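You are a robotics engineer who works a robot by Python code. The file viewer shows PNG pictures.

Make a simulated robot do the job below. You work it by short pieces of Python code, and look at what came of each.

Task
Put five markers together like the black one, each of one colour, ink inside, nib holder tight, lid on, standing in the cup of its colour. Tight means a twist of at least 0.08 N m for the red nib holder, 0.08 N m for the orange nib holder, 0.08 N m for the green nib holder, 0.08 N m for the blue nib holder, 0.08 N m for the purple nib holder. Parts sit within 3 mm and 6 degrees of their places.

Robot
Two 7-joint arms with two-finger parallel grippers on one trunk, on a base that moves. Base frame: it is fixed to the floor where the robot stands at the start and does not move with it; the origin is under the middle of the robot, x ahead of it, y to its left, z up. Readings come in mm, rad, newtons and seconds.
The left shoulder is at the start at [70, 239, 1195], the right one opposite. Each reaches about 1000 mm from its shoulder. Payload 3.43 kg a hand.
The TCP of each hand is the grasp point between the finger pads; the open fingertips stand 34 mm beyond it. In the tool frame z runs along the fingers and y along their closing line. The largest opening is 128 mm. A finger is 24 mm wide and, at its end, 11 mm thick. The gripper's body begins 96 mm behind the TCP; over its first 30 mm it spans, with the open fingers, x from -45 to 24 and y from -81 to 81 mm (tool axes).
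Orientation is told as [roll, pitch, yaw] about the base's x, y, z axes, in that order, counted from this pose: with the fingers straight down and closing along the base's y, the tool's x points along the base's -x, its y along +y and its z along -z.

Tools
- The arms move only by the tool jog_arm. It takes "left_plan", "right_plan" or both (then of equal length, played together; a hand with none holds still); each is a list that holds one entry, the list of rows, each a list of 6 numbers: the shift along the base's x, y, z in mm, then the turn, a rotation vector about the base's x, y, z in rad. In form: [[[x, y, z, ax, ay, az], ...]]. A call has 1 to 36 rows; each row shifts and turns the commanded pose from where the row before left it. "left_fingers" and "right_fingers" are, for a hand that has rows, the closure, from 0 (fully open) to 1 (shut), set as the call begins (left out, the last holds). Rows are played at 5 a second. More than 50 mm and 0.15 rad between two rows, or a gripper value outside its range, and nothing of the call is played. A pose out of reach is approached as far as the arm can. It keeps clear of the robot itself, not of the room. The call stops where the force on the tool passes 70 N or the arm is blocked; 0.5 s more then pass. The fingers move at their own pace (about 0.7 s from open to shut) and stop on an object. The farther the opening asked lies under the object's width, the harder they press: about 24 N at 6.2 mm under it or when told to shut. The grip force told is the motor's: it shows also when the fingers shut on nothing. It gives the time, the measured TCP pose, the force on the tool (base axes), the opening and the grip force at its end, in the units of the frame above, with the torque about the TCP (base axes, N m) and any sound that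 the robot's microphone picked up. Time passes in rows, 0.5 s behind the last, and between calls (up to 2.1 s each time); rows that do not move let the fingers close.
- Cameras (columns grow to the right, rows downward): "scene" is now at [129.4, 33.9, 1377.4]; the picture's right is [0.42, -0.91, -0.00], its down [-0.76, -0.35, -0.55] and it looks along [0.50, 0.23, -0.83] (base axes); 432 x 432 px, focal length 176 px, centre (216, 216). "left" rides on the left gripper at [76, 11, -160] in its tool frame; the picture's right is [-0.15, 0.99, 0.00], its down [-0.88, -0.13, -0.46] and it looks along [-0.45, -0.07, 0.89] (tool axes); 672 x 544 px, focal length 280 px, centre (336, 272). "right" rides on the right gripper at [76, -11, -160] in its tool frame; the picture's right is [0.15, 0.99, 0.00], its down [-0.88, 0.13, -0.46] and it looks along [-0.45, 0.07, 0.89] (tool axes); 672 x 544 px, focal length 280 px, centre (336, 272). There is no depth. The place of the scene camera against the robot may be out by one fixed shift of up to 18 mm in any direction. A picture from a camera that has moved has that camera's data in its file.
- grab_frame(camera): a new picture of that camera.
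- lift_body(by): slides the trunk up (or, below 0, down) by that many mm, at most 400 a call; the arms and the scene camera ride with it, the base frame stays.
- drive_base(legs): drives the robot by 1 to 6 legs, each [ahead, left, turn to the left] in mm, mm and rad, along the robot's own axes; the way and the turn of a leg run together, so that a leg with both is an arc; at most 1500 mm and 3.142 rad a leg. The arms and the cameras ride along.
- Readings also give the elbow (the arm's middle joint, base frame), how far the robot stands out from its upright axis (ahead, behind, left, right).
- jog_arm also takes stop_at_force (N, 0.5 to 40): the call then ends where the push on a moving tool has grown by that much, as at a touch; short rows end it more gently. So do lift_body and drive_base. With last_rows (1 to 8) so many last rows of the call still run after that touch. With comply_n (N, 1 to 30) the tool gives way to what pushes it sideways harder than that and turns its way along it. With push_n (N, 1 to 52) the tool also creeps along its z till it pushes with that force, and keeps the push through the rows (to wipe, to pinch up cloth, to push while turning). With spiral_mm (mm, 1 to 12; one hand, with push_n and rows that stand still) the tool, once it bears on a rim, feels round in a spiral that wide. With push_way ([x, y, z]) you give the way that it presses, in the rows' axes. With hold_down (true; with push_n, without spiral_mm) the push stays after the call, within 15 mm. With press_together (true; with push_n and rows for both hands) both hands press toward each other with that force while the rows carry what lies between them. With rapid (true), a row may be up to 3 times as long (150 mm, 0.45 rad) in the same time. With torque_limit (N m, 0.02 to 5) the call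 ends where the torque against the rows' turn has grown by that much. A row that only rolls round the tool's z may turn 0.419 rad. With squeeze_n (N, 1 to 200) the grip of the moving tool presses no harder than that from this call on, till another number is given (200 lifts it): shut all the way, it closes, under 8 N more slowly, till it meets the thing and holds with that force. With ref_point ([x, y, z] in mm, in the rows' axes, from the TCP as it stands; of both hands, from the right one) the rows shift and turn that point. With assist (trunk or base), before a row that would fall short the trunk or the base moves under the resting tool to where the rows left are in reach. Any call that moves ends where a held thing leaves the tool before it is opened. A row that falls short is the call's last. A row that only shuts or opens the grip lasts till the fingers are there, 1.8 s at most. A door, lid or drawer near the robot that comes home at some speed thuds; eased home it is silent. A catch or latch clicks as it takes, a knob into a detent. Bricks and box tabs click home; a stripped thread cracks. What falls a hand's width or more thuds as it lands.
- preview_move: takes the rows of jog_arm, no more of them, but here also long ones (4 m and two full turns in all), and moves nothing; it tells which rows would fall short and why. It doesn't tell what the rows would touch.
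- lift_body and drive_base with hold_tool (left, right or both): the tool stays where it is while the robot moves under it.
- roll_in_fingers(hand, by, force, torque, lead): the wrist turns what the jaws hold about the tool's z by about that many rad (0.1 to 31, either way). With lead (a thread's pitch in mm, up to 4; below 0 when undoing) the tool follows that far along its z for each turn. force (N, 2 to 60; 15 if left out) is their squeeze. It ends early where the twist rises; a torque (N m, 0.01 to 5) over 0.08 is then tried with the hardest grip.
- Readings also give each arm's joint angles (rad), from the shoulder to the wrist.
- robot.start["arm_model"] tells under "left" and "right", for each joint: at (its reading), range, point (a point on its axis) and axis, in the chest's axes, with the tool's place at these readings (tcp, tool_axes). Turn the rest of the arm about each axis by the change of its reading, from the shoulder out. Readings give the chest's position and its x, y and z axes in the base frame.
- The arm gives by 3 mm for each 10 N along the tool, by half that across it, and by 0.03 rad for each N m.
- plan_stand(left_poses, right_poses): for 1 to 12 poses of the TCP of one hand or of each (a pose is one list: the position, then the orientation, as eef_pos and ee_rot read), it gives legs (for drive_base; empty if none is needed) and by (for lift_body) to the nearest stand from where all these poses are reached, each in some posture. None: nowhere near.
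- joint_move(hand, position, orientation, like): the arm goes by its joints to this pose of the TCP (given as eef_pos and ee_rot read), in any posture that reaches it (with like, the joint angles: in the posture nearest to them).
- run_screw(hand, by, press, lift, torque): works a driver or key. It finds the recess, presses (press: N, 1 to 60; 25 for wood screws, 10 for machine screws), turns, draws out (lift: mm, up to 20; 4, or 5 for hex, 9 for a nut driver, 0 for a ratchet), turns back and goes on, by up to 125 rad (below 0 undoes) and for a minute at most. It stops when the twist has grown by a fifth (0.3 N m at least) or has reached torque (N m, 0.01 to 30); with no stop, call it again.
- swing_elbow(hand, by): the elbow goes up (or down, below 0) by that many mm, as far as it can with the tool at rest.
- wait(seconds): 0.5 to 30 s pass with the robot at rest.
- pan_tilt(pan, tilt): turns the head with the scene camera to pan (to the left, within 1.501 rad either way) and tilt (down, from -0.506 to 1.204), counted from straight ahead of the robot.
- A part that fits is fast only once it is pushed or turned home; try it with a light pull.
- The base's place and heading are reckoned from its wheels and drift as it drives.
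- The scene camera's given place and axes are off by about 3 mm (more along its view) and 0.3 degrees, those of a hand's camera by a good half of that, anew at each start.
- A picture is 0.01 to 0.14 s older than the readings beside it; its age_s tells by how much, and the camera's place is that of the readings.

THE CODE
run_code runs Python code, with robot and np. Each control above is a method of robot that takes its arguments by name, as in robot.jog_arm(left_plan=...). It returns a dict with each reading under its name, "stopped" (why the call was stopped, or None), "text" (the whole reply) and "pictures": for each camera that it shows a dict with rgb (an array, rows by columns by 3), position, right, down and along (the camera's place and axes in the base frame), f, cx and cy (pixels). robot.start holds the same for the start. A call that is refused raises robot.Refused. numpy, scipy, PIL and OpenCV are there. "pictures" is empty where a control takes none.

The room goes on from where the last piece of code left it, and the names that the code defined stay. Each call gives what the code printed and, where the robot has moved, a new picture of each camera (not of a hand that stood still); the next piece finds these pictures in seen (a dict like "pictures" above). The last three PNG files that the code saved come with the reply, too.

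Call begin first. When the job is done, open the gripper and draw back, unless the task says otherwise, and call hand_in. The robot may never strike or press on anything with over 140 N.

Request:
begin()

```text
The code runs in /workdir/runs/start0.
t: 0.0
left_eef_pos: [678.2, 206.2, 1098.5]
left_ee_rot: [0.001, 0.001, 0.0]
left_wrist_force: [-0.5, 0.4, 0.1]
left_wrist_torque: [-0.01, -0.04, 0.0]
left_grip_width: 128.1
left_gripper_force: 0.0
left_joint angles: [1.71, 0.564, -1.412, 1.449, -1.482, 1.813, -2.236]
left_elbow: [445.7, 441.9, 1254.1]
right_eef_pos: [478.8, -208.5, 1110.7]
right_ee_rot: [0.002, 0.003, 0.0]
right_wrist_force: [-0.1, 0.6, 0.4]
right_wrist_torque: [-0.03, -0.03, 0.01]
right_grip_width: 128.1
right_gripper_force: 0.1
right_joint angles: [1.532, 0.731, -1.038, 2.138, -1.309, 2.009, -1.684]
right_elbow: [408.4, -503.8, 1198.8]
trunk travel left (down, up): [-675.0, 265.0]
robot x, y, heading: [0.2, -2.0, -0.002]
stands out: [732.0, 299.0, 520.0, 587.0]
chest position: [5.4, -0.3, 1193.8]
chest axes: [[1.0, 0.0, -0.0045], [0.0, 1.0, 0.0002], [0.0045, -0.0002, 1.0]]
head pan, tilt: [0.436, 0.983]
at 0 s; pictures: scene, right, left
```

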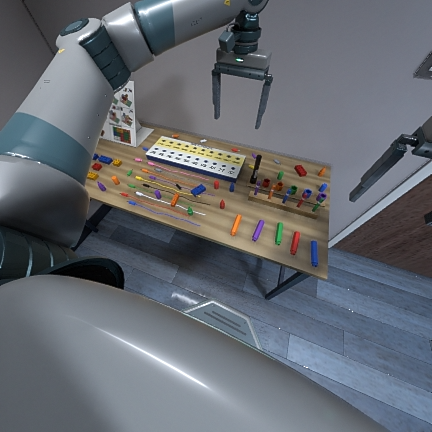

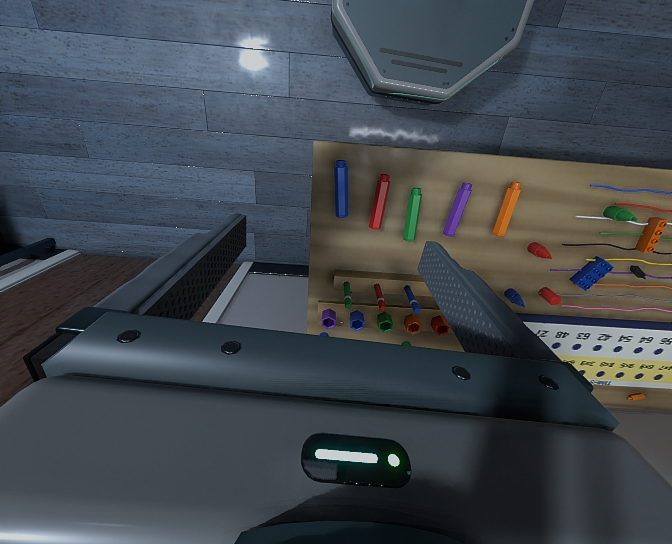

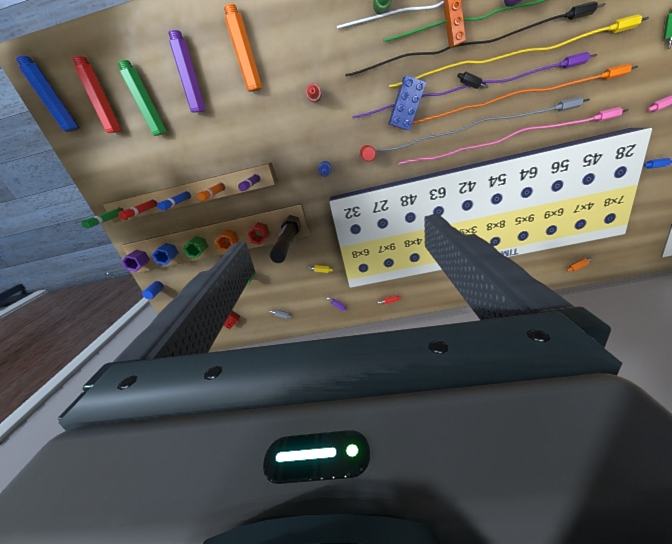

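```python
import cv2, os, json
from PIL import Image
print(os.getcwd())
s=robot.start
print(s.keys())
for k,v in s['pictures'].items():
    print(k,{a:b for a,b in v.items() if a!='rgb'})
print(s['arm_model'])
def save(p,name,scale=2,crop=None):
    im=p['rgb'] if isinstance(p,dict) else p
    im=np.asarray(im).astype(np.uint8)
    if crop: 
        x0,y0,x1,y1=crop; im=im[y0:y1,x0:x1]
    im=cv2.resize(im,None,fx=scale,fy=scale,interpolation=cv2.INTER_CUBIC)
    Image.fromarray(im).save(name)
save(s['pictures']['scene'],'a.png',5,(70,80,345,290))
save(s['pictures']['left'],'b.png',2.5,(0,0,672,350))
save(s['pictures']['right'],'c.png',3.5,(300,130,672,410))
```

```text
/workdir/runs/start0
dict_keys(['stopped', 'text', 't', 'left_eef_pos', 'left_ee_rot', 'left_wrist_force', 'left_wrist_torque', 'left_grip_width', 'left_gripper_force', 'left_joint angles', 'left_elbow', 'right_eef_pos', 'right_ee_rot', 'right_wrist_force', 'right_wrist_torque', 'right_grip_width', 'right_gripper_force', 'right_joint angles', 'right_elbow', 'trunk travel left (down, up)', 'robot x, y, heading', 'stands out', 'chest position', 'chest axes', 'head pan, tilt', 'pictures', 'arm_model'])
scene {'position': array([ 129.4,   33.9, 1377.4]), 'right': array([ 0.4221, -0.9065, -0.002 ]), 'down': array([-0.7563, -0.3509, -0.5521]), 'along': array([ 0.4998,  0.2346, -0.8338]), 'f': 175.6, 'cx': 216.0, 'cy': 216.0, 'age_s': 0.029}
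right {'position': array([ 401.9, -220.5, 1270.9]), 'right': array([-0.1475,  0.9891, -0.001 ]), 'down': array([0.881 , 0.1318, 0.4544]), 'along': array([ 0.4496,  0.0662, -0.8908]), 'f': 279.7, 'cx': 336.0, 'cy': 272.0, 'age_s': 0.037}
left {'position': array([ 598.9,  215. , 1257.9]), 'right': array([ 0.146 ,  0.9893, -0.0014]), 'down': array([ 0.8803, -0.1293,  0.4565]), 'along': array([ 0.4513, -0.0679, -0.8898]), 'f': 279.7, 'cx': 336.0, 'cy': 272.0, 'age_s': 0.044}
{'left': {'at': [1.71025, 0.56409, -1.41127, 1.44915, -1.48266, 1.81375, -2.23664], 'range': [[-1.15192, 2.96706], [-0.40143, 2.56563], [-2.56563, 2.56563], [0.03491, 2.51327], [-2.86234, 2.86234], [-2.00713, 2.00713], [-3.00197, 3.00197]], 'point': [[64.7, 163.5, 0.6], [64.7, 239.6, 0.6], [172.2, 308.3, 16.2], [439.3, 441.4, 60.1], [528.8, 379.8, 89.6], [665.5, 205.1, 145.9], [666.0, 205.1, 90.9]], 'axis': [[0.0, -1.0, 0.0002], [-0.1435, 0.0002, 0.9897], [-0.8364, -0.5346, -0.1212], [0.2256, -0.1343, -0.9649], [-0.5974, 0.7633, -0.246], [0.7864, 0.6177, 0.0067], [-0.0087, 0.0003, 1.0]], 'slides': [False, False, False, False, False, False, False], 'tcp': [667.6, 205.1, -90.1], 'tool_axes': [[-1.0, 0.0, -0.0087], [0.0, 1.0, -0.0003], [0.0087, -0.0003, -1.0]]}, 'right': {'at': [1.5331, 0.73164, -1.03777, 2.13855, -1.30882, 2.0094, -1.68407], 'range': [[-1.15192, 2.96706], [-0.40143, 2.56563], [-2.56563, 2.56563], [0.03491, 2.51327], [-2.86234, 2.86234], [-2.00713, 2.00713], [-3.00197, 3.00197]], 'point': [[64.7, -163.1, 0.7], [64.7, -239.2, 0.7], [160.3, -325.1, -2.5], [402.6, -504.5, 6.1], [444.1, -414.8, 59.8], [466.8, -208.9, 157.1], [467.3, -208.9, 102.1]], 'axis': [[0.0, -1.0, 0.0002], [-0.0332, -0.0002, -0.9994], [0.7437, -0.6681, -0.0246], [-0.3106, -0.3779, 0.8722], [0.0993, 0.8996, 0.4252], [-0.9935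, 0.1133, -0.0078], [0.0078, -0.0003, -1.0]], 'slides': [False, False, False, False, False, False, False], 'tcp': [468.7, -208.9, -78.9], 'tool_axes': [[-1.0, 0.0002, -0.0078], [0.0002, 1.0, -0.0003], [0.0078, -0.0003, -1.0]]}}
at 0 s; pictures: a.png, b.png, c.png
```

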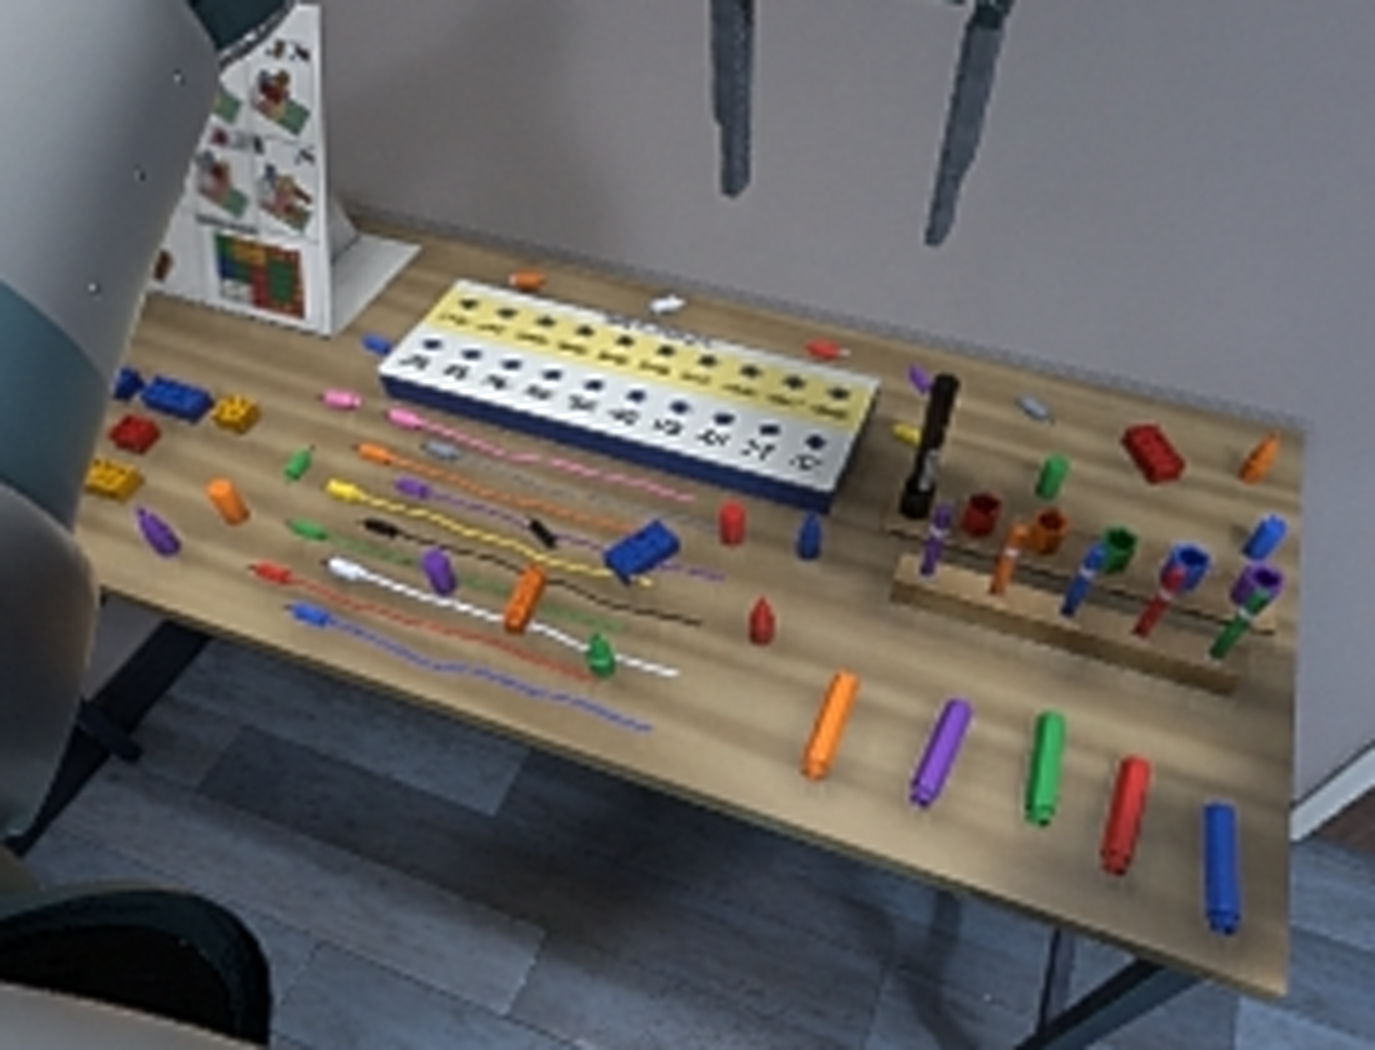

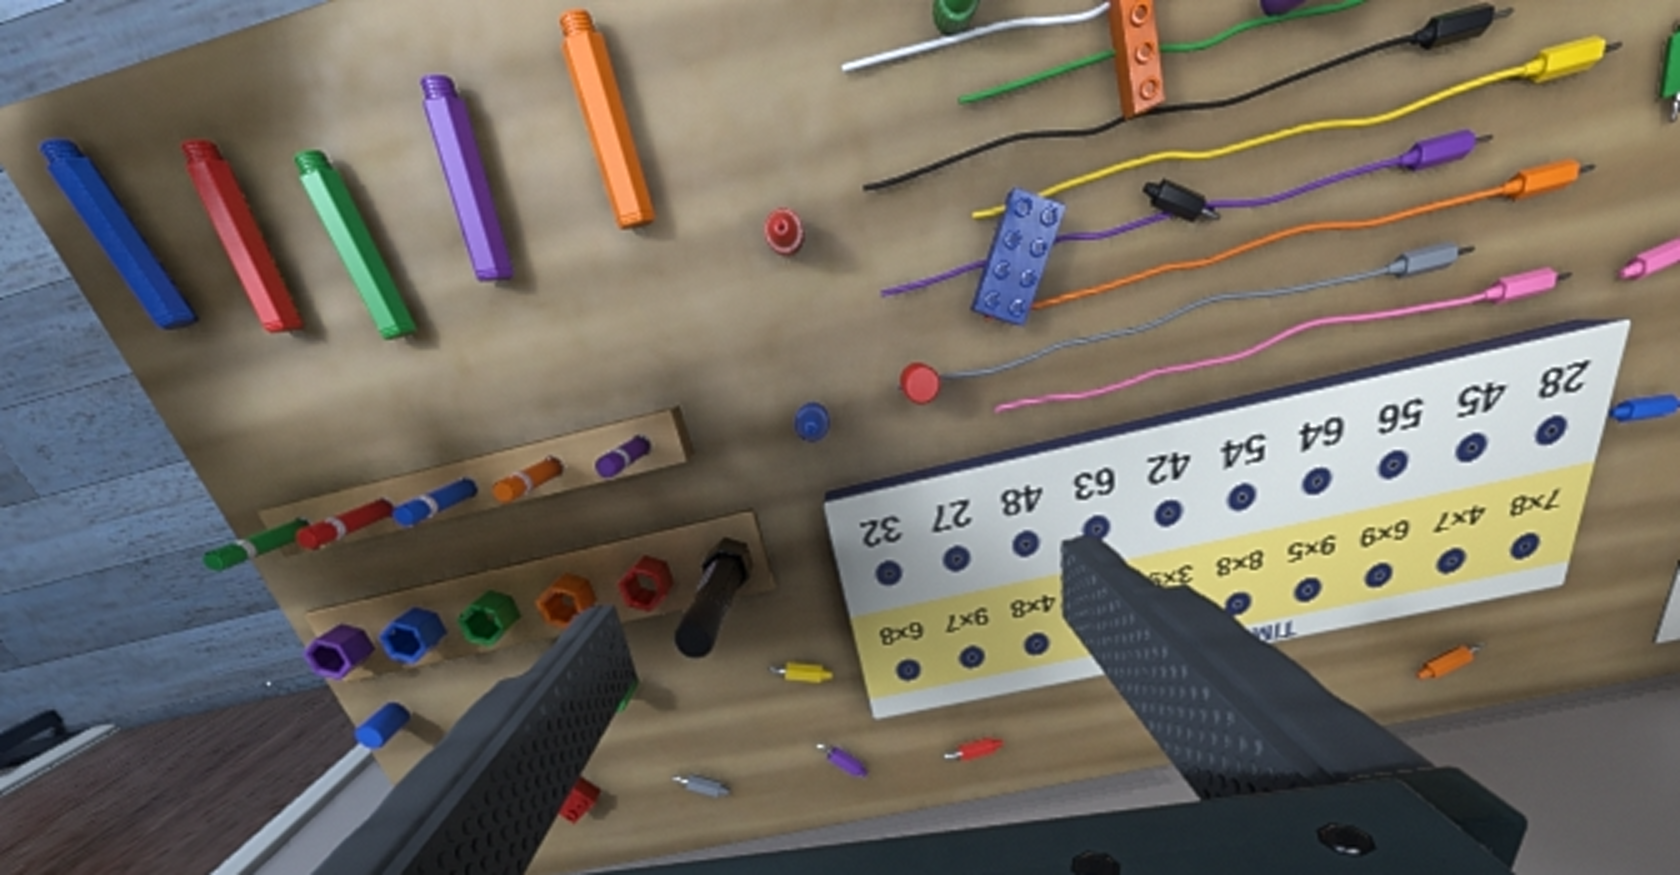

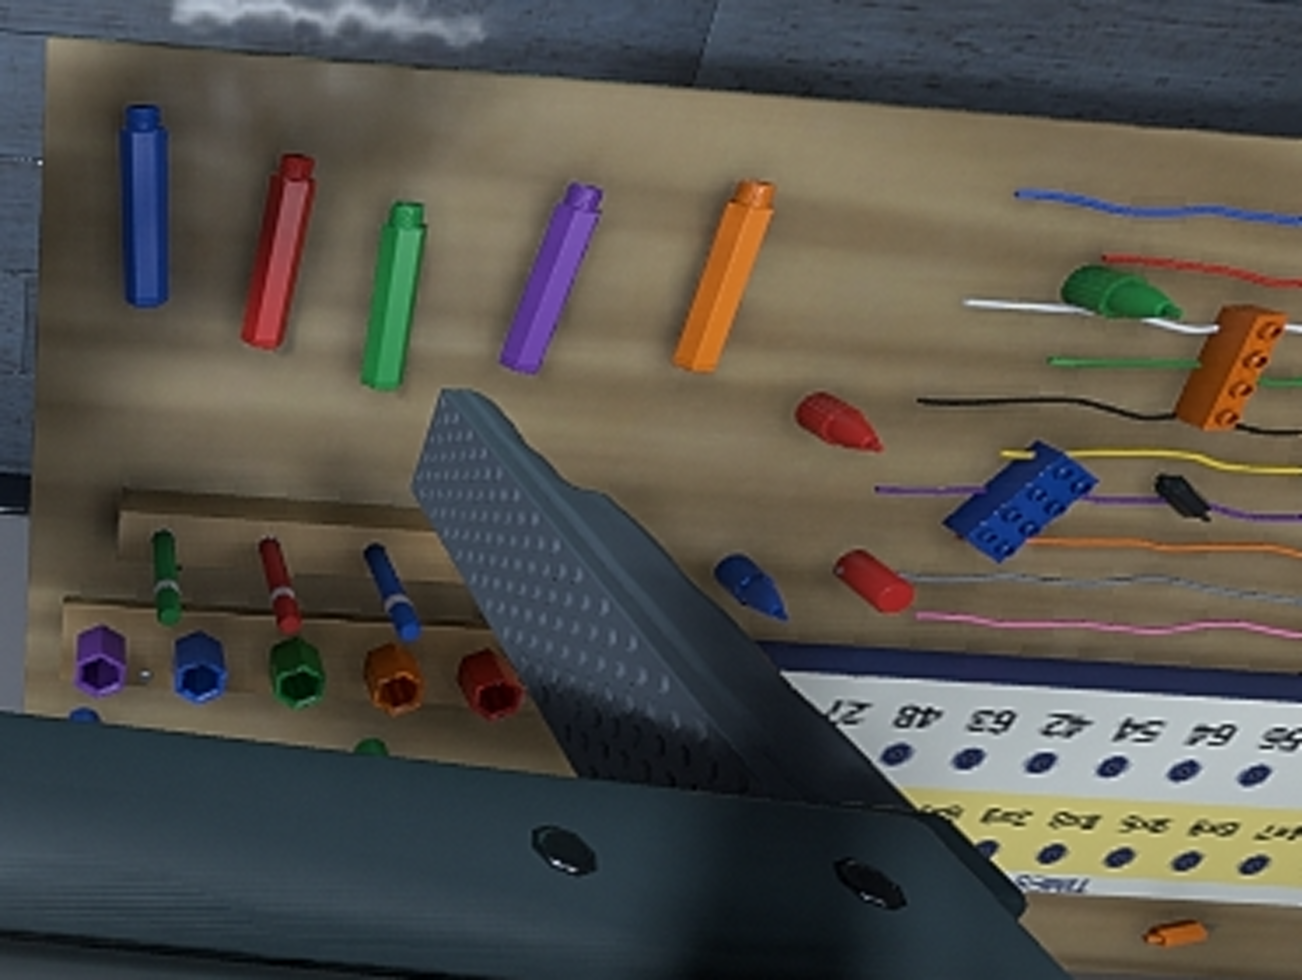

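```python
from scipy.spatial.transform import Rotation as Rot
np.set_printoptions(precision=3,suppress=True,linewidth=150)
def ray(p,u,v):
    d=np.array(p['along'])+np.array(p['right'])*(u-p['cx'])/p['f']+np.array(p['down'])*(v-p['cy'])/p['f']
    return np.array(p['position'],float),d/np.linalg.norm(d)
def onz(p,u,v,z):
    o,d=ray(p,u,v); return o+d*(z-o[2])/d[2]
def tri(obs):
    A=np.zeros((3,3));b=np.zeros(3)
    rs=[ray(*o) for o in obs]
    for o,d in rs:
        M=np.eye(3)-np.outer(d,d);A+=M;b+=M@o
    x=np.linalg.solve(A,b)
    return x,[float(np.linalg.norm(np.cross(x-o,d))) for o,d in rs]
def proj(p,X):
    d=np.asarray(X,float)-p['position']
    z=d@p['along']
    return np.stack([p['cx']+p['f']*(d@p['right'])/z,p['cy']+p['f']*(d@p['down'])/z],-1)
P0=s['pictures']
L=lambda u,v:(P0['left'],u/2.5,v/2.5)
Rr=lambda u,v:(P0['right'],300+u/3.5,130+v/3.5)
for n,a,b in [('whitewire end',L(845,68),Rr(967,302)),('blackwire',L(866,188),Rr(920,401)),('purplewire',L(883,294),Rr(878,490)),('pink',L(997,410),Rr(919,617)),
  ('red lid top',L(920,383),Rr(893,596)),('red nib tip',L(783,229),Rr(881,449)),('purple cup top',L(330,657),Rr(100,674)),('green cup top',L(482,623),Rr(298,686)),('green ink top',L(216,560),Rr(168,615)),('blue ink top',L(405,516),Rr(408,631)),
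  ('blue neck',L(58,146),Rr(144,110)),('blue end',L(180,325),Rr(147,302)),('orange neck',L(574,15),Rr(757,186)),('orange end',L(636,222),Rr(693,367))]:
    print(n,tri([a,b]))
```

```text
whitewire end (array([477.675, 235.029, 767.787]), [0.3206088788043341, 0.3206088788042078])
blackwire (array([532.938, 239.285, 767.686]), [0.1300254415986791, 0.1300254415985944])
purplewire (array([587.565, 242.724, 768.33 ]), [0.36336775858214665, 0.3633677585821863])
pink (array([664.526, 308.459, 770.371]), [0.3127935144096181, 0.31279351440965014])
red lid top (array([638.759, 257.586, 797.728]), [0.10417436228919306, 0.10417436228924781])
red nib tip (array([549.572, 191.013, 813.082]), [1.2019145275272436, 1.2019145275270298])
purple cup top (array([ 759.15 , -183.316,  799.45 ]), [0.03158769745039561, 0.031587697450330986])
green cup top (array([750.227, -64.524, 799.101]), [0.3754494013662273, 0.3754494013662826])
green ink top (array([ 667.514, -160.367,  866.936]), [0.11492790076469675, 0.11492790076444438])
blue ink top (array([659.048, -40.854, 867.422]), [0.25571211619452444, 0.2557121161945307])
blue neck (array([ 448.113, -205.698,  773.851]), [0.4636785954321389, 0.4636785954319887])
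blue end (array([ 540.317, -189.806,  772.784]), [0.9297988769271647, 0.9297988769271203])
orange neck (array([437.561,  97.365, 773.622]), [0.19971689709916948, 0.19971689709900237])
orange end (array([530.754, 104.194, 773.912]), [0.24597453633597324, 0.24597453633592972])
at 0 s; pictures: none, as the robot has not moved
```

```python
R0=np.diag([-1.,1,-1])
def Rof(rpy): return Rot.from_euler('xyz',rpy).as_matrix()@R0
def rpyof(R): return Rot.from_matrix(R@R0).as_euler('xyz')
ST=dict(robot.start)
def upd(r):
    for k,v in r.items():
        if k!='pictures': ST[k]=v
    return r
def pos(h): return np.array(ST[h+'_eef_pos'],float)
def ori(h): return Rof(ST[h+'_ee_rot'])
def brief(h,r=None):
    print(h,'t',ST['t'],'p',pos(h),'rpy',np.array(ST[h+'_ee_rot']),'F',ST[h+'_wrist_force'],'T',ST[h+'_wrist_torque'],'w',ST[h+'_grip_width'],'gf',ST[h+'_gripper_force'],'stop',ST['stopped'])
def mkrows(p0,Ra,p1,Rb,step=40,astep=0.12,n=None):
    dp=np.asarray(p1,float)-p0
    rv=Rot.from_matrix(Rb@Ra.T).as_rotvec()
    if n is None: n=int(max(1,np.ceil(np.linalg.norm(dp)/step),np.ceil(np.linalg.norm(rv)/astep)))
    return [[float(x) for x in np.r_[dp/n,rv/n]] for i in range(n)]
def jog(h,rows,fingers=None,**kw):
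    a={h+'_plan':[[[float(x) for x in r] for r in rows]]}
    if fingers is not None: a[h+'_fingers']=float(fingers)
    return upd(robot.jog_arm(**a,**kw))
def preview(h,rows):
    r=robot.preview_move(**{h+'_plan':[[[float(x) for x in r] for r in rows]]})
    return r['text']
def goto(h,p=None,R=None,fingers=None,step=40,astep=0.12,settle=0,verbose=True,**kw):
    if p is None: p=pos(h)
    if R is None: R=ori(h)
    rows=mkrows(pos(h),ori(h),p,R,step,astep)+[[0]*6]*settle
    while rows:
        r=jog(h,rows[:36],fingers,**kw); rows=rows[36:]
        if r['stopped']: break
    if verbose: brief(h)
    return r
def W(w): return 1-w/128.0
print(preview('left',mkrows(pos('left'),ori('left'),[520,620,1020],Rof([0,0,0]))))
print(preview('right',mkrows(pos('right'),ori('right'),[780,-100,1050],Rof([0,0,0]))))
print(onz(P0['right'],440,102,150),onz(P0['right'],440,102,300),onz(P0['right'],313,141,765),onz(P0['right'],671,169,765))
r=goto('left',[520,620,1020],Rof([0,0,0]))
print(r['text'])
```

```text
every row is in reach
every row is in reach
[266.788 119.285 150.   ] [284.869  73.815 300.   ] [ 424.411 -255.737  765.   ] [377.309 353.687 765.   ]
left t 3.7 p [ 518.2  617.9 1021.7] rpy [0.001 0.002 0.   ] F [0.3, 0.1, -0.2] T [0.02, -0.01, 0.02] w 128.1 gf 0.1 stop None
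t: 3.7
left_eef_pos: [518.2, 617.9, 1021.7]
left_ee_rot: [0.001, 0.002, 0.0]
left_wrist_force: [0.3, 0.1, -0.2]
left_wrist_torque: [0.02, -0.01, 0.02]
left_grip_width: 128.1
left_gripper_force: 0.1
left_joint angles: [1.6, 1.381, -1.436, 1.59, -1.564, 1.731, -2.932]
left_elbow: [180.9, 654.0, 1205.8]
right_eef_pos: [477.9, -208.5, 1110.5]
right_ee_rot: [0.0, 0.003, 0.0]
right_wrist_force: [0.3, -0.6, -0.4]
right_wrist_torque: [0.0, 0.03, -0.01]
right_grip_width: 128.1
right_gripper_force: 0.0
right_joint angles: [1.529, 0.731, -1.04, 2.136, -1.314, 2.007, -1.688]
right_elbow: [408.4, -503.8, 1198.8]
left joints allow a turn about the tool's z of: [0.0, -5.934]
trunk travel left (down, up): [-675.0, 265.0]
robot x, y, heading: [0.2, -2.0, -0.002]
stands out: [564.0, 299.0, 718.0, 586.0]
chest position: [2.9, 1.7, 1197.4]
chest axes: [[1.0, 0.0001, -0.0034], [-0.0001, 1.0, -0.0011], [0.0034, 0.0011, 1.0]]
head pan, tilt: [0.436, 0.983]
at 4 s; pictures: scene, left
```

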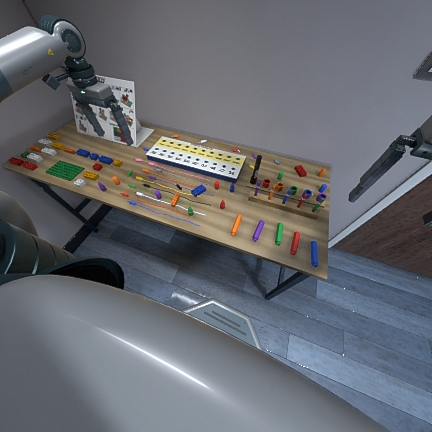

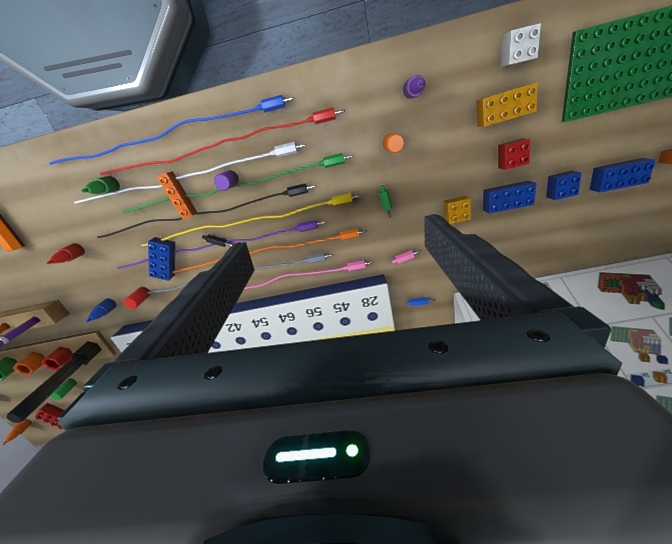

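```python
PL1=seen['left']
r=goto('right',[780,-100,1030],Rof([0,0,0]),settle=2)
PR1=r['pictures']['right']
save(PR1,'a.png',2.5,(0,0,672,350))
save(PL1,'b.png',2.5,(0,0,672,400))
print(r['text'])
```

```text
right t 6.9 p [ 777.7 -101.6 1030.6] rpy [-0.002 -0.004  0.   ] F [-0.2, -0.2, -0.1] T [-0.03, 0.02, -0.01] w 128.1 gf 0.2 stop None
Traceback (most recent call last):
  File "code4", line 4, in <module>
    PR1=r['pictures']['right']
        ~~~~~~~~~~~~~^^^^^^^^^
KeyError: 'right'
at 7 s; pictures: scene, right
```

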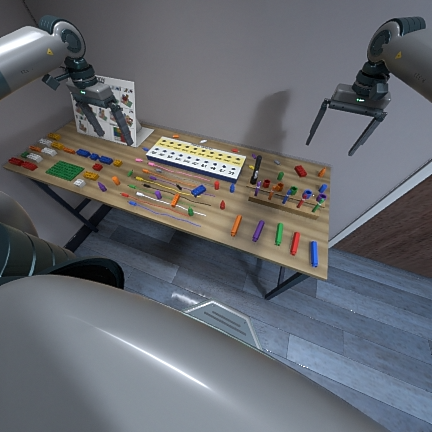

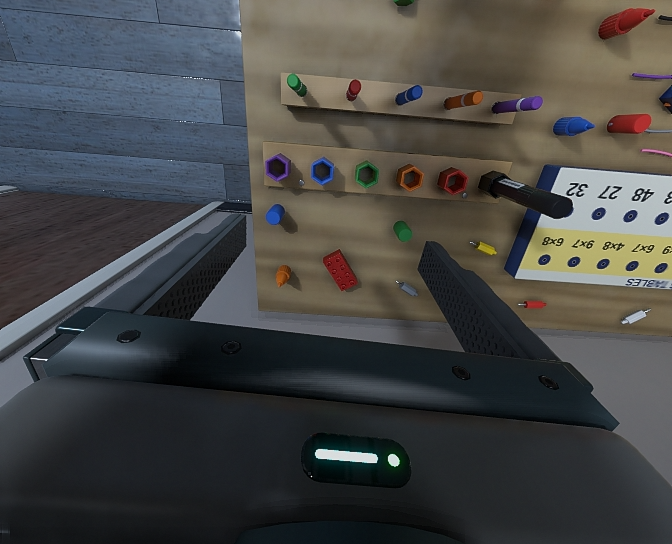

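```python
print(r['pictures'].keys())
g=robot.grab_frame(camera='right'); print(g.keys(), g['text'], g['pictures'].keys())
def grab(c): 
    g=robot.grab_frame(camera=c); return g['pictures'][c]
PR1=g['pictures']['right']
save(PR1,'a.png',4,(240,0,672,330))
save(PL1,'b.png',2.5,(0,0,672,400))
```

```text
dict_keys([])
dict_keys(['stopped', 'text', 'taken', 'pictures']) taken dict_keys(['right'])
at 7 s; pictures: a.png, b.png
```

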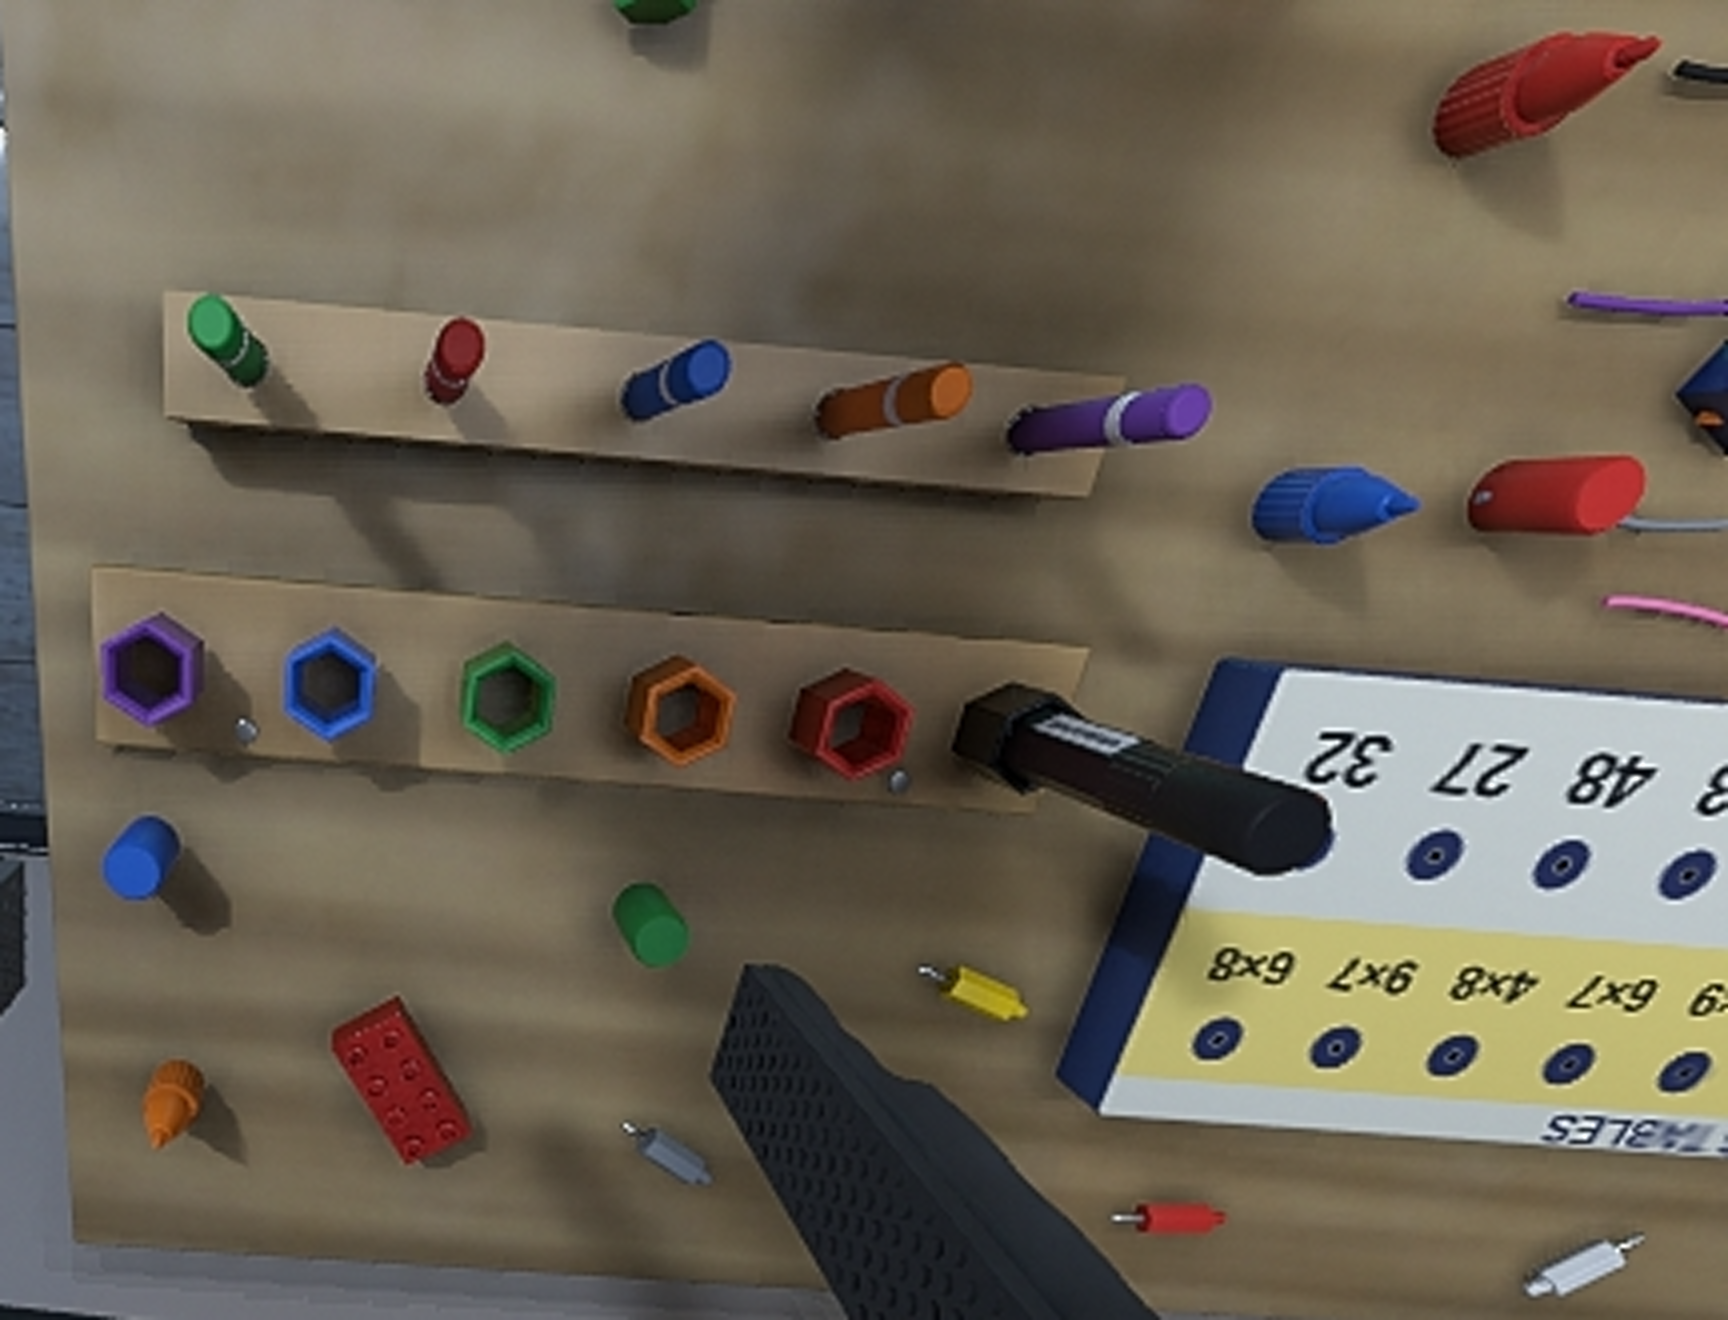

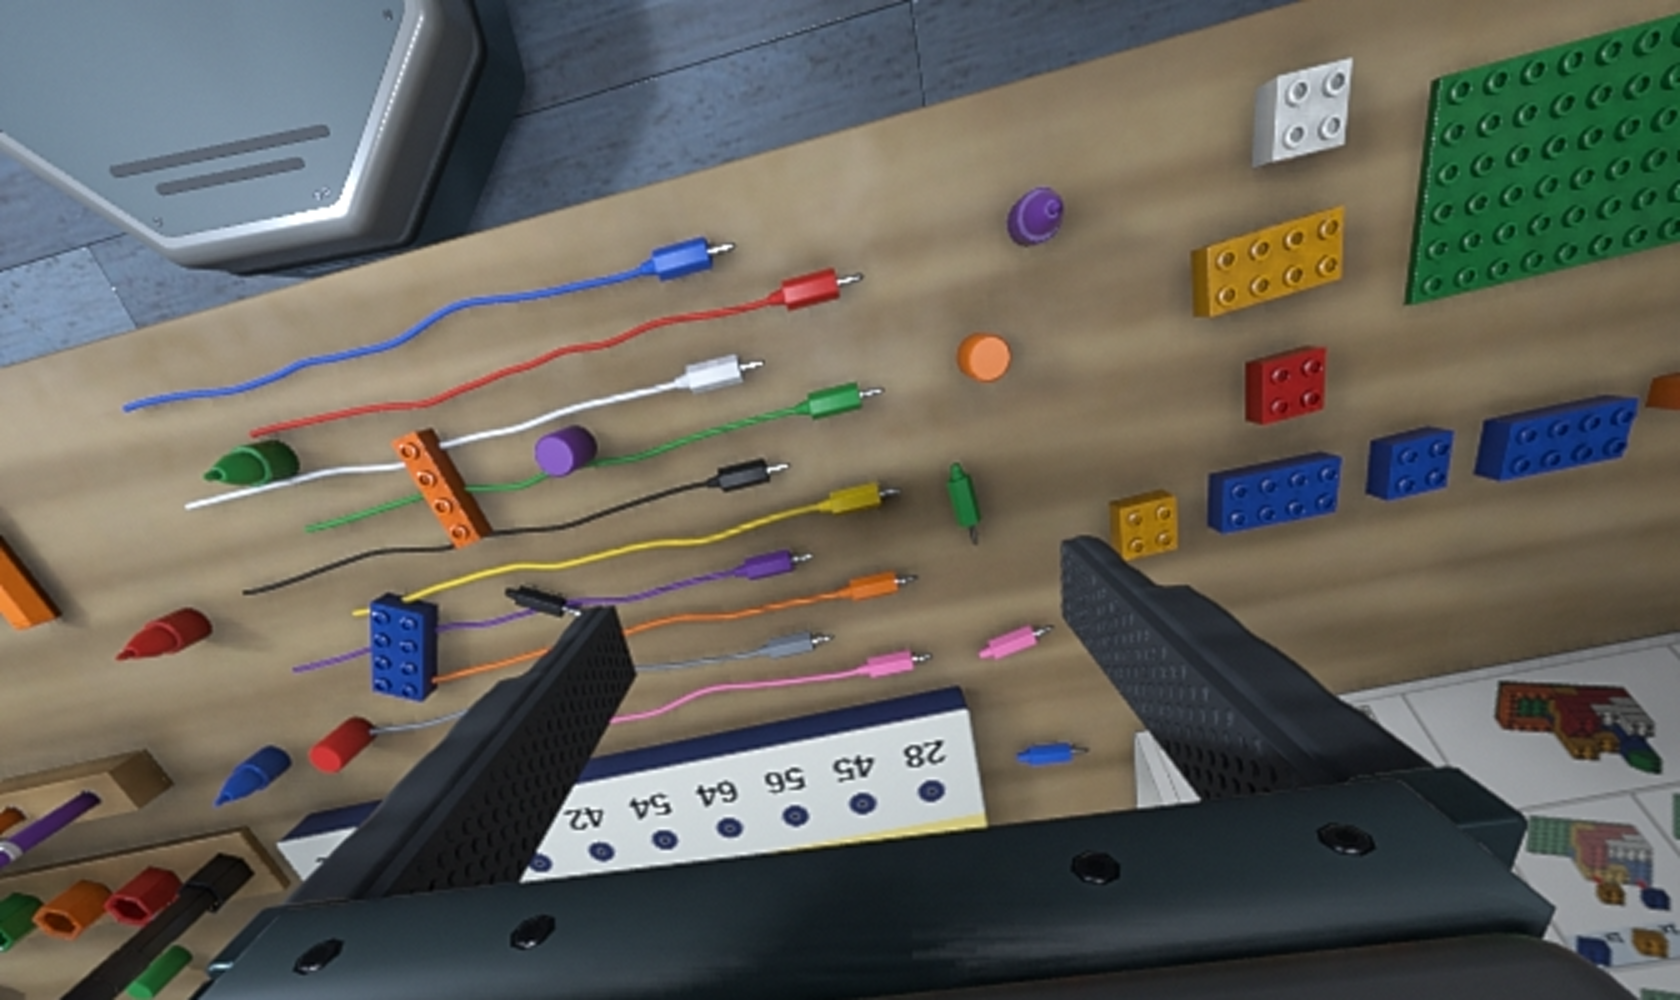

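```python
A=lambda u,v:(PR1,240+u/4,v/4)
B=lambda u,v:(PL1,u/2.5,v/2.5)
for n,o in [('purple cup',[L(330,657),Rr(100,674),A(146,672)]),('blue cup',[L(404,638),Rr(200,680),A(329,685)]),('green cup',[L(482,623),Rr(298,686),A(509,699)]),('orange cup',[Rr(396,692),A(687,714)]),('red cup',[L(643,588),Rr(497,697),A(862,726)]),
 ('black top',[L(693,639),A(1287,828)]),('green ink',[L(216,560),Rr(168,615),A(212,321)]),('red ink',[L(309,539),Rr(289,623),A(461,345)]),('blue ink',[L(405,516),Rr(408,631),A(706,367)]),('orange ink',[L(503,491),A(949,389)]),('purple ink',[L(606,464),A(1188,411)]),
 ('red lid',[L(920,383),Rr(893,596),A(1610,495),B(326,755)]),('blue lid',[L(371,735),A(134,871)]),('red nib',[L(783,229),Rr(881,449),A(1657,41),B(120,657)]),('blue nib',[Rr(786,616),A(1416,504),B(219,803)]),('green nib',[Rr(1180,312),B(206,475)])]:
    x,e=tri(o);print(n,x,np.round(e,1))
print('green lid',onz(*A(661,941),798),'orange nib',onz(*A(158,1146),814),'purple nib',onz(*B(1053,208),814),'orange lid',onz(*B(984,358),798),'purple lid',onz(*B(560,453),798))
print('table back corner',onz(*A(76,1240),765),onz(*A(800,1283),765))
print('board',[onz(*A(*q),772) for q in [(93,568),(1088,649),(97,742),(1038,812)]])
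print('rack',tri([A(1124,378),L(678,406)]),tri([A(166,291),L(259,510)]))
```

```text
purple cup [ 758.835 -183.452  799.637] [0.4 0.2 0.5]
blue cup [ 753.303 -123.619  800.221] [0.9 0.7 0.2]
green cup [749.621 -64.193 799.741] [0.3 0.8 0.7]
orange cup [745.079  -5.036 800.663] [0.9 0.9]
red cup [740.553  55.724 799.491] [0.5 0.1 0.6]
black top [735.742 115.41  917.831] [0.1 0.1]
green ink [ 666.9   -160.029  867.559] [0.6 0.4 0.7]
red ink [ 662.831 -100.183  867.993] [0.8 0.4 0.7]
blue ink [658.501 -40.597 868.117] [0.7 0.5 0.7]
orange ink [653.728  19.363 869.332] [0.1 0.1]
purple ink [648.759  79.452 868.454] [0.5 0.5]
red lid [639.612 259.343 797.105] [1.9 0.8 1.9 1.1]
blue lid [ 826.903 -184.929  797.926] [0.1 0.1]
red nib [549.205 190.866 814.473] [1.6 1.1 1.8 1.1]
blue nib [653.759 190.548 813.456] [1.6 0.8 2.1]
green nib [461.017 297.042 813.519] [1. 1.]
green lid [824.677   8.855 798.   ] orange nib [ 930.299 -167.641  814.   ] purple nib [410.351 727.946 814.   ] orange lid [466.879 697.682 798.   ] purple lid [479.743 474.028 798.   ]
table back corner [1016.078 -209.371  765.   ] [990.022 127.545 765.   ]
board [array([ 731.8  , -208.341,  772.   ]), array([706.292, 136.412, 772.   ]), array([ 789.285, -205.206,  772.   ]), array([762.851, 142.604, 772.   ])]
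rack (array([630.934, 105.913, 785.066]), [0.06998593590007032, 0.06998593590022886]) (array([ 652.963, -184.721,  792.419]), [0.06490036673842271, 0.06490036673833494])
at 7 s; pictures: none, as the robot has not moved
```

```python
D=np.deg2rad
def ps(right=None,left=None):
    kw={}
    if right: kw['right_poses']=[[float(x) for x in q] for q in right]
    if left: kw['left_poses']=[[float(x) for x in q] for q in left]
    return robot.plan_stand(**kw)['text']
print(ps(right=[[465,-200,800,0,D(-50),D(10)],[465,100,800,0,D(-50),D(4)],[740,35,865,0,D(40),D(-85.6)],[760,-205,865,0,D(40),D(-85.6)]]))
print(ps(right=[[930,-168,805,0,0,0],[760,-183,980,0,0,0],[740,55,980,0,0,0],[827,-185,805,0,0,0]],left=[[410,728,805,0,0,0],[760,-183,980,0,0,0]]))
for tgt,rpy in [([465,-200,850],[0,D(-50),D(10)]),([465,100,850],[0,D(-50),D(4)]),([740,35,900],[0,D(40),D(-85.6)]),([760,-205,900],[0,D(40),D(-85.6)]),([720,55,900],[0,D(40),D(-175.6)])]:
    print(tgt,preview('right',mkrows(pos('right'),ori('right'),tgt,Rof(rpy),step=45,astep=0.14)))
```

```text
legs: [[150.0, 0.0, 0.0]]
by: 100.0
legs: [[300.0, 75.0, 0.0], [0.0, 0.0, -0.262]]
by: -100.0
[465, -200, 850] right hand would fall short: row 9 (row 9: joint 4, 5 at its end (1 is at the shoulder); short by 43.0 mm and 0.105 rad; the last pose is in reach with the trunk moved by 50.0 mm; with assist the robot looks for a place from which the rows are in reach)
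[465, 100, 850] every row is in reach
[740, 35, 900] every row is in reach
[760, -205, 900] every row is in reach
[720, 55, 900] every row is in reach
at 7 s; pictures: scene
```

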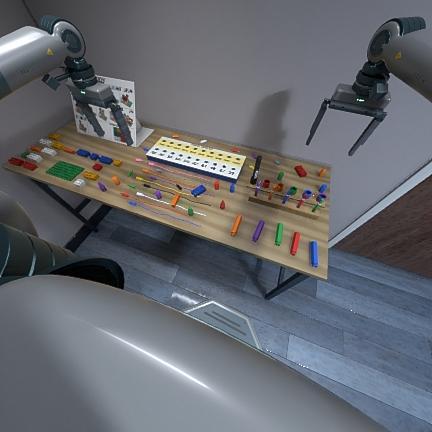

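```python
def snap(h):
    p=grab(h); p=dict(p); p['tcp']=pos(h); p['R']=ori(h); return p
def still(h,n=1,**kw):
    return jog(h,[[0]*6]*n,**kw)
def safe_goto(h,p,R,**kw):
    rows=mkrows(pos(h),ori(h),p,R,45,0.14)
    t=preview(h,rows[:36])
    if 'every row' not in t:
        print('SKIP',p,t); return False
    goto(h,p,R,**kw); return True
CAL={'right':[],'left':[]}
goto('left',[480,680,1080],Rof([0,0,0]))
for p,rpy in [([700,150,1020],[0,0,40]),([720,150,1000],[0,0,0]),([700,170,1000],[0,0,-50]),([700,170,1000],[0,0,-100]),([700,150,1000],[0,0,-150]),([720,150,1000],[0,25,-110]),([700,150,1020],[0,35,-170]),([720,120,1000],[0,30,-80])]:
    if safe_goto('right',p,Rof(D(rpy)),settle=2):
        CAL['right'].append(snap('right')); print(ST['right_joint angles'])
def sheet(ims,name,cols=3,scale=1):
    ims=[np.asarray(i['rgb'] if isinstance(i,dict) else i).astype(np.uint8) for i in ims]
    while len(ims)%cols: ims.append(np.zeros_like(ims[0]))
    im=np.vstack([np.hstack(ims[i:i+cols]) for i in range(0,len(ims),cols)])
    save(im,name,scale)
sheet([c['rgb'][:380] for c in CAL['right']],'a.png')
```

```text
left t 7.8 p [ 497.   650.8 1053.1] rpy [ 0.003 -0.006  0.008] F [0.2, -0.7, 0.7] T [0.03, 0.01, -0.01] w 128.1 gf 0.1 stop None
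right t 10.8 p [ 704.3  151.4 1018.4] rpy [-0.001  0.004  0.7  ] F [0.8, 0.3, 1.0] T [0.03, -0.03, 0.01] w 128.1 gf 0.0 stop None
[1.649, -0.246, -1.501, 0.695, -1.562, 1.66, -2.897]
right t 12.4 p [ 717.9  150.7 1001.7] rpy [-0.001 -0.008 -0.002] F [0.1, 0.4, 0.1] T [-0.03, 0.0, 0.0] w 128.1 gf 0.0 stop None
[1.63, -0.276, -1.52, 0.607, -1.574, 1.63, -2.255]
right t 14.5 p [ 699.5  169.7 1000.9] rpy [-0.005  0.001 -0.878] F [-0.7, 0.4, -1.6] T [0.01, -0.02, 0.0] w 128.1 gf 0.1 stop None
[1.63, -0.295, -1.52, 0.634, -1.564, 1.637, -1.333]
right t 16.6 p [ 700.7  169.  1000.5] rpy [ 0.004 -0.002 -1.742] F [0.6, 0.8, 0.1] T [-0.01, -0.02, 0.01] w 128.1 gf 0.0 stop None
[1.632, -0.293, -1.527, 0.642, -1.562, 1.628, -0.464]
right t 18.7 p [697.1 150.3 999.8] rpy [ 0.004 -0.003 -2.618] F [-0.7, -0.2, -0.4] T [-0.01, 0.01, 0.02] w 128.1 gf 0.1 stop None
[1.63, -0.222, -1.532, 0.757, -1.553, 1.628, 0.457]
right t 20.9 p [722.5 150.7 999.4] rpy [-0.002  0.442 -1.919] F [-0.1, -1.0, 0.1] T [-0.02, 0.02, 0.03] w 128.1 gf 0.1 stop None
[1.529, 0.051, -1.421, 1.147, -1.609, 1.25, -0.141]
right t 23.1 p [ 701.8  148.8 1020.6] rpy [ 0.006  0.611 -2.965] F [-1.0, 0.1, 0.5] T [0.0, -0.02, 0.01] w 128.1 gf 0.1 stop None
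[1.599, 0.005, -1.545, 1.48, -2.142, 1.443, 1.333]
right t 27.1 p [718.6 120.3 998. ] rpy [-0.008  0.529 -1.4  ] F [0.1, -0.2, 0.5] T [0.0, 0.05, 0.01] w 128.1 gf 0.2 stop None
[1.489, 0.07, -1.34, 0.977, -1.361, 1.365, -0.873]
at 27 s; pictures: scene, right, left
```

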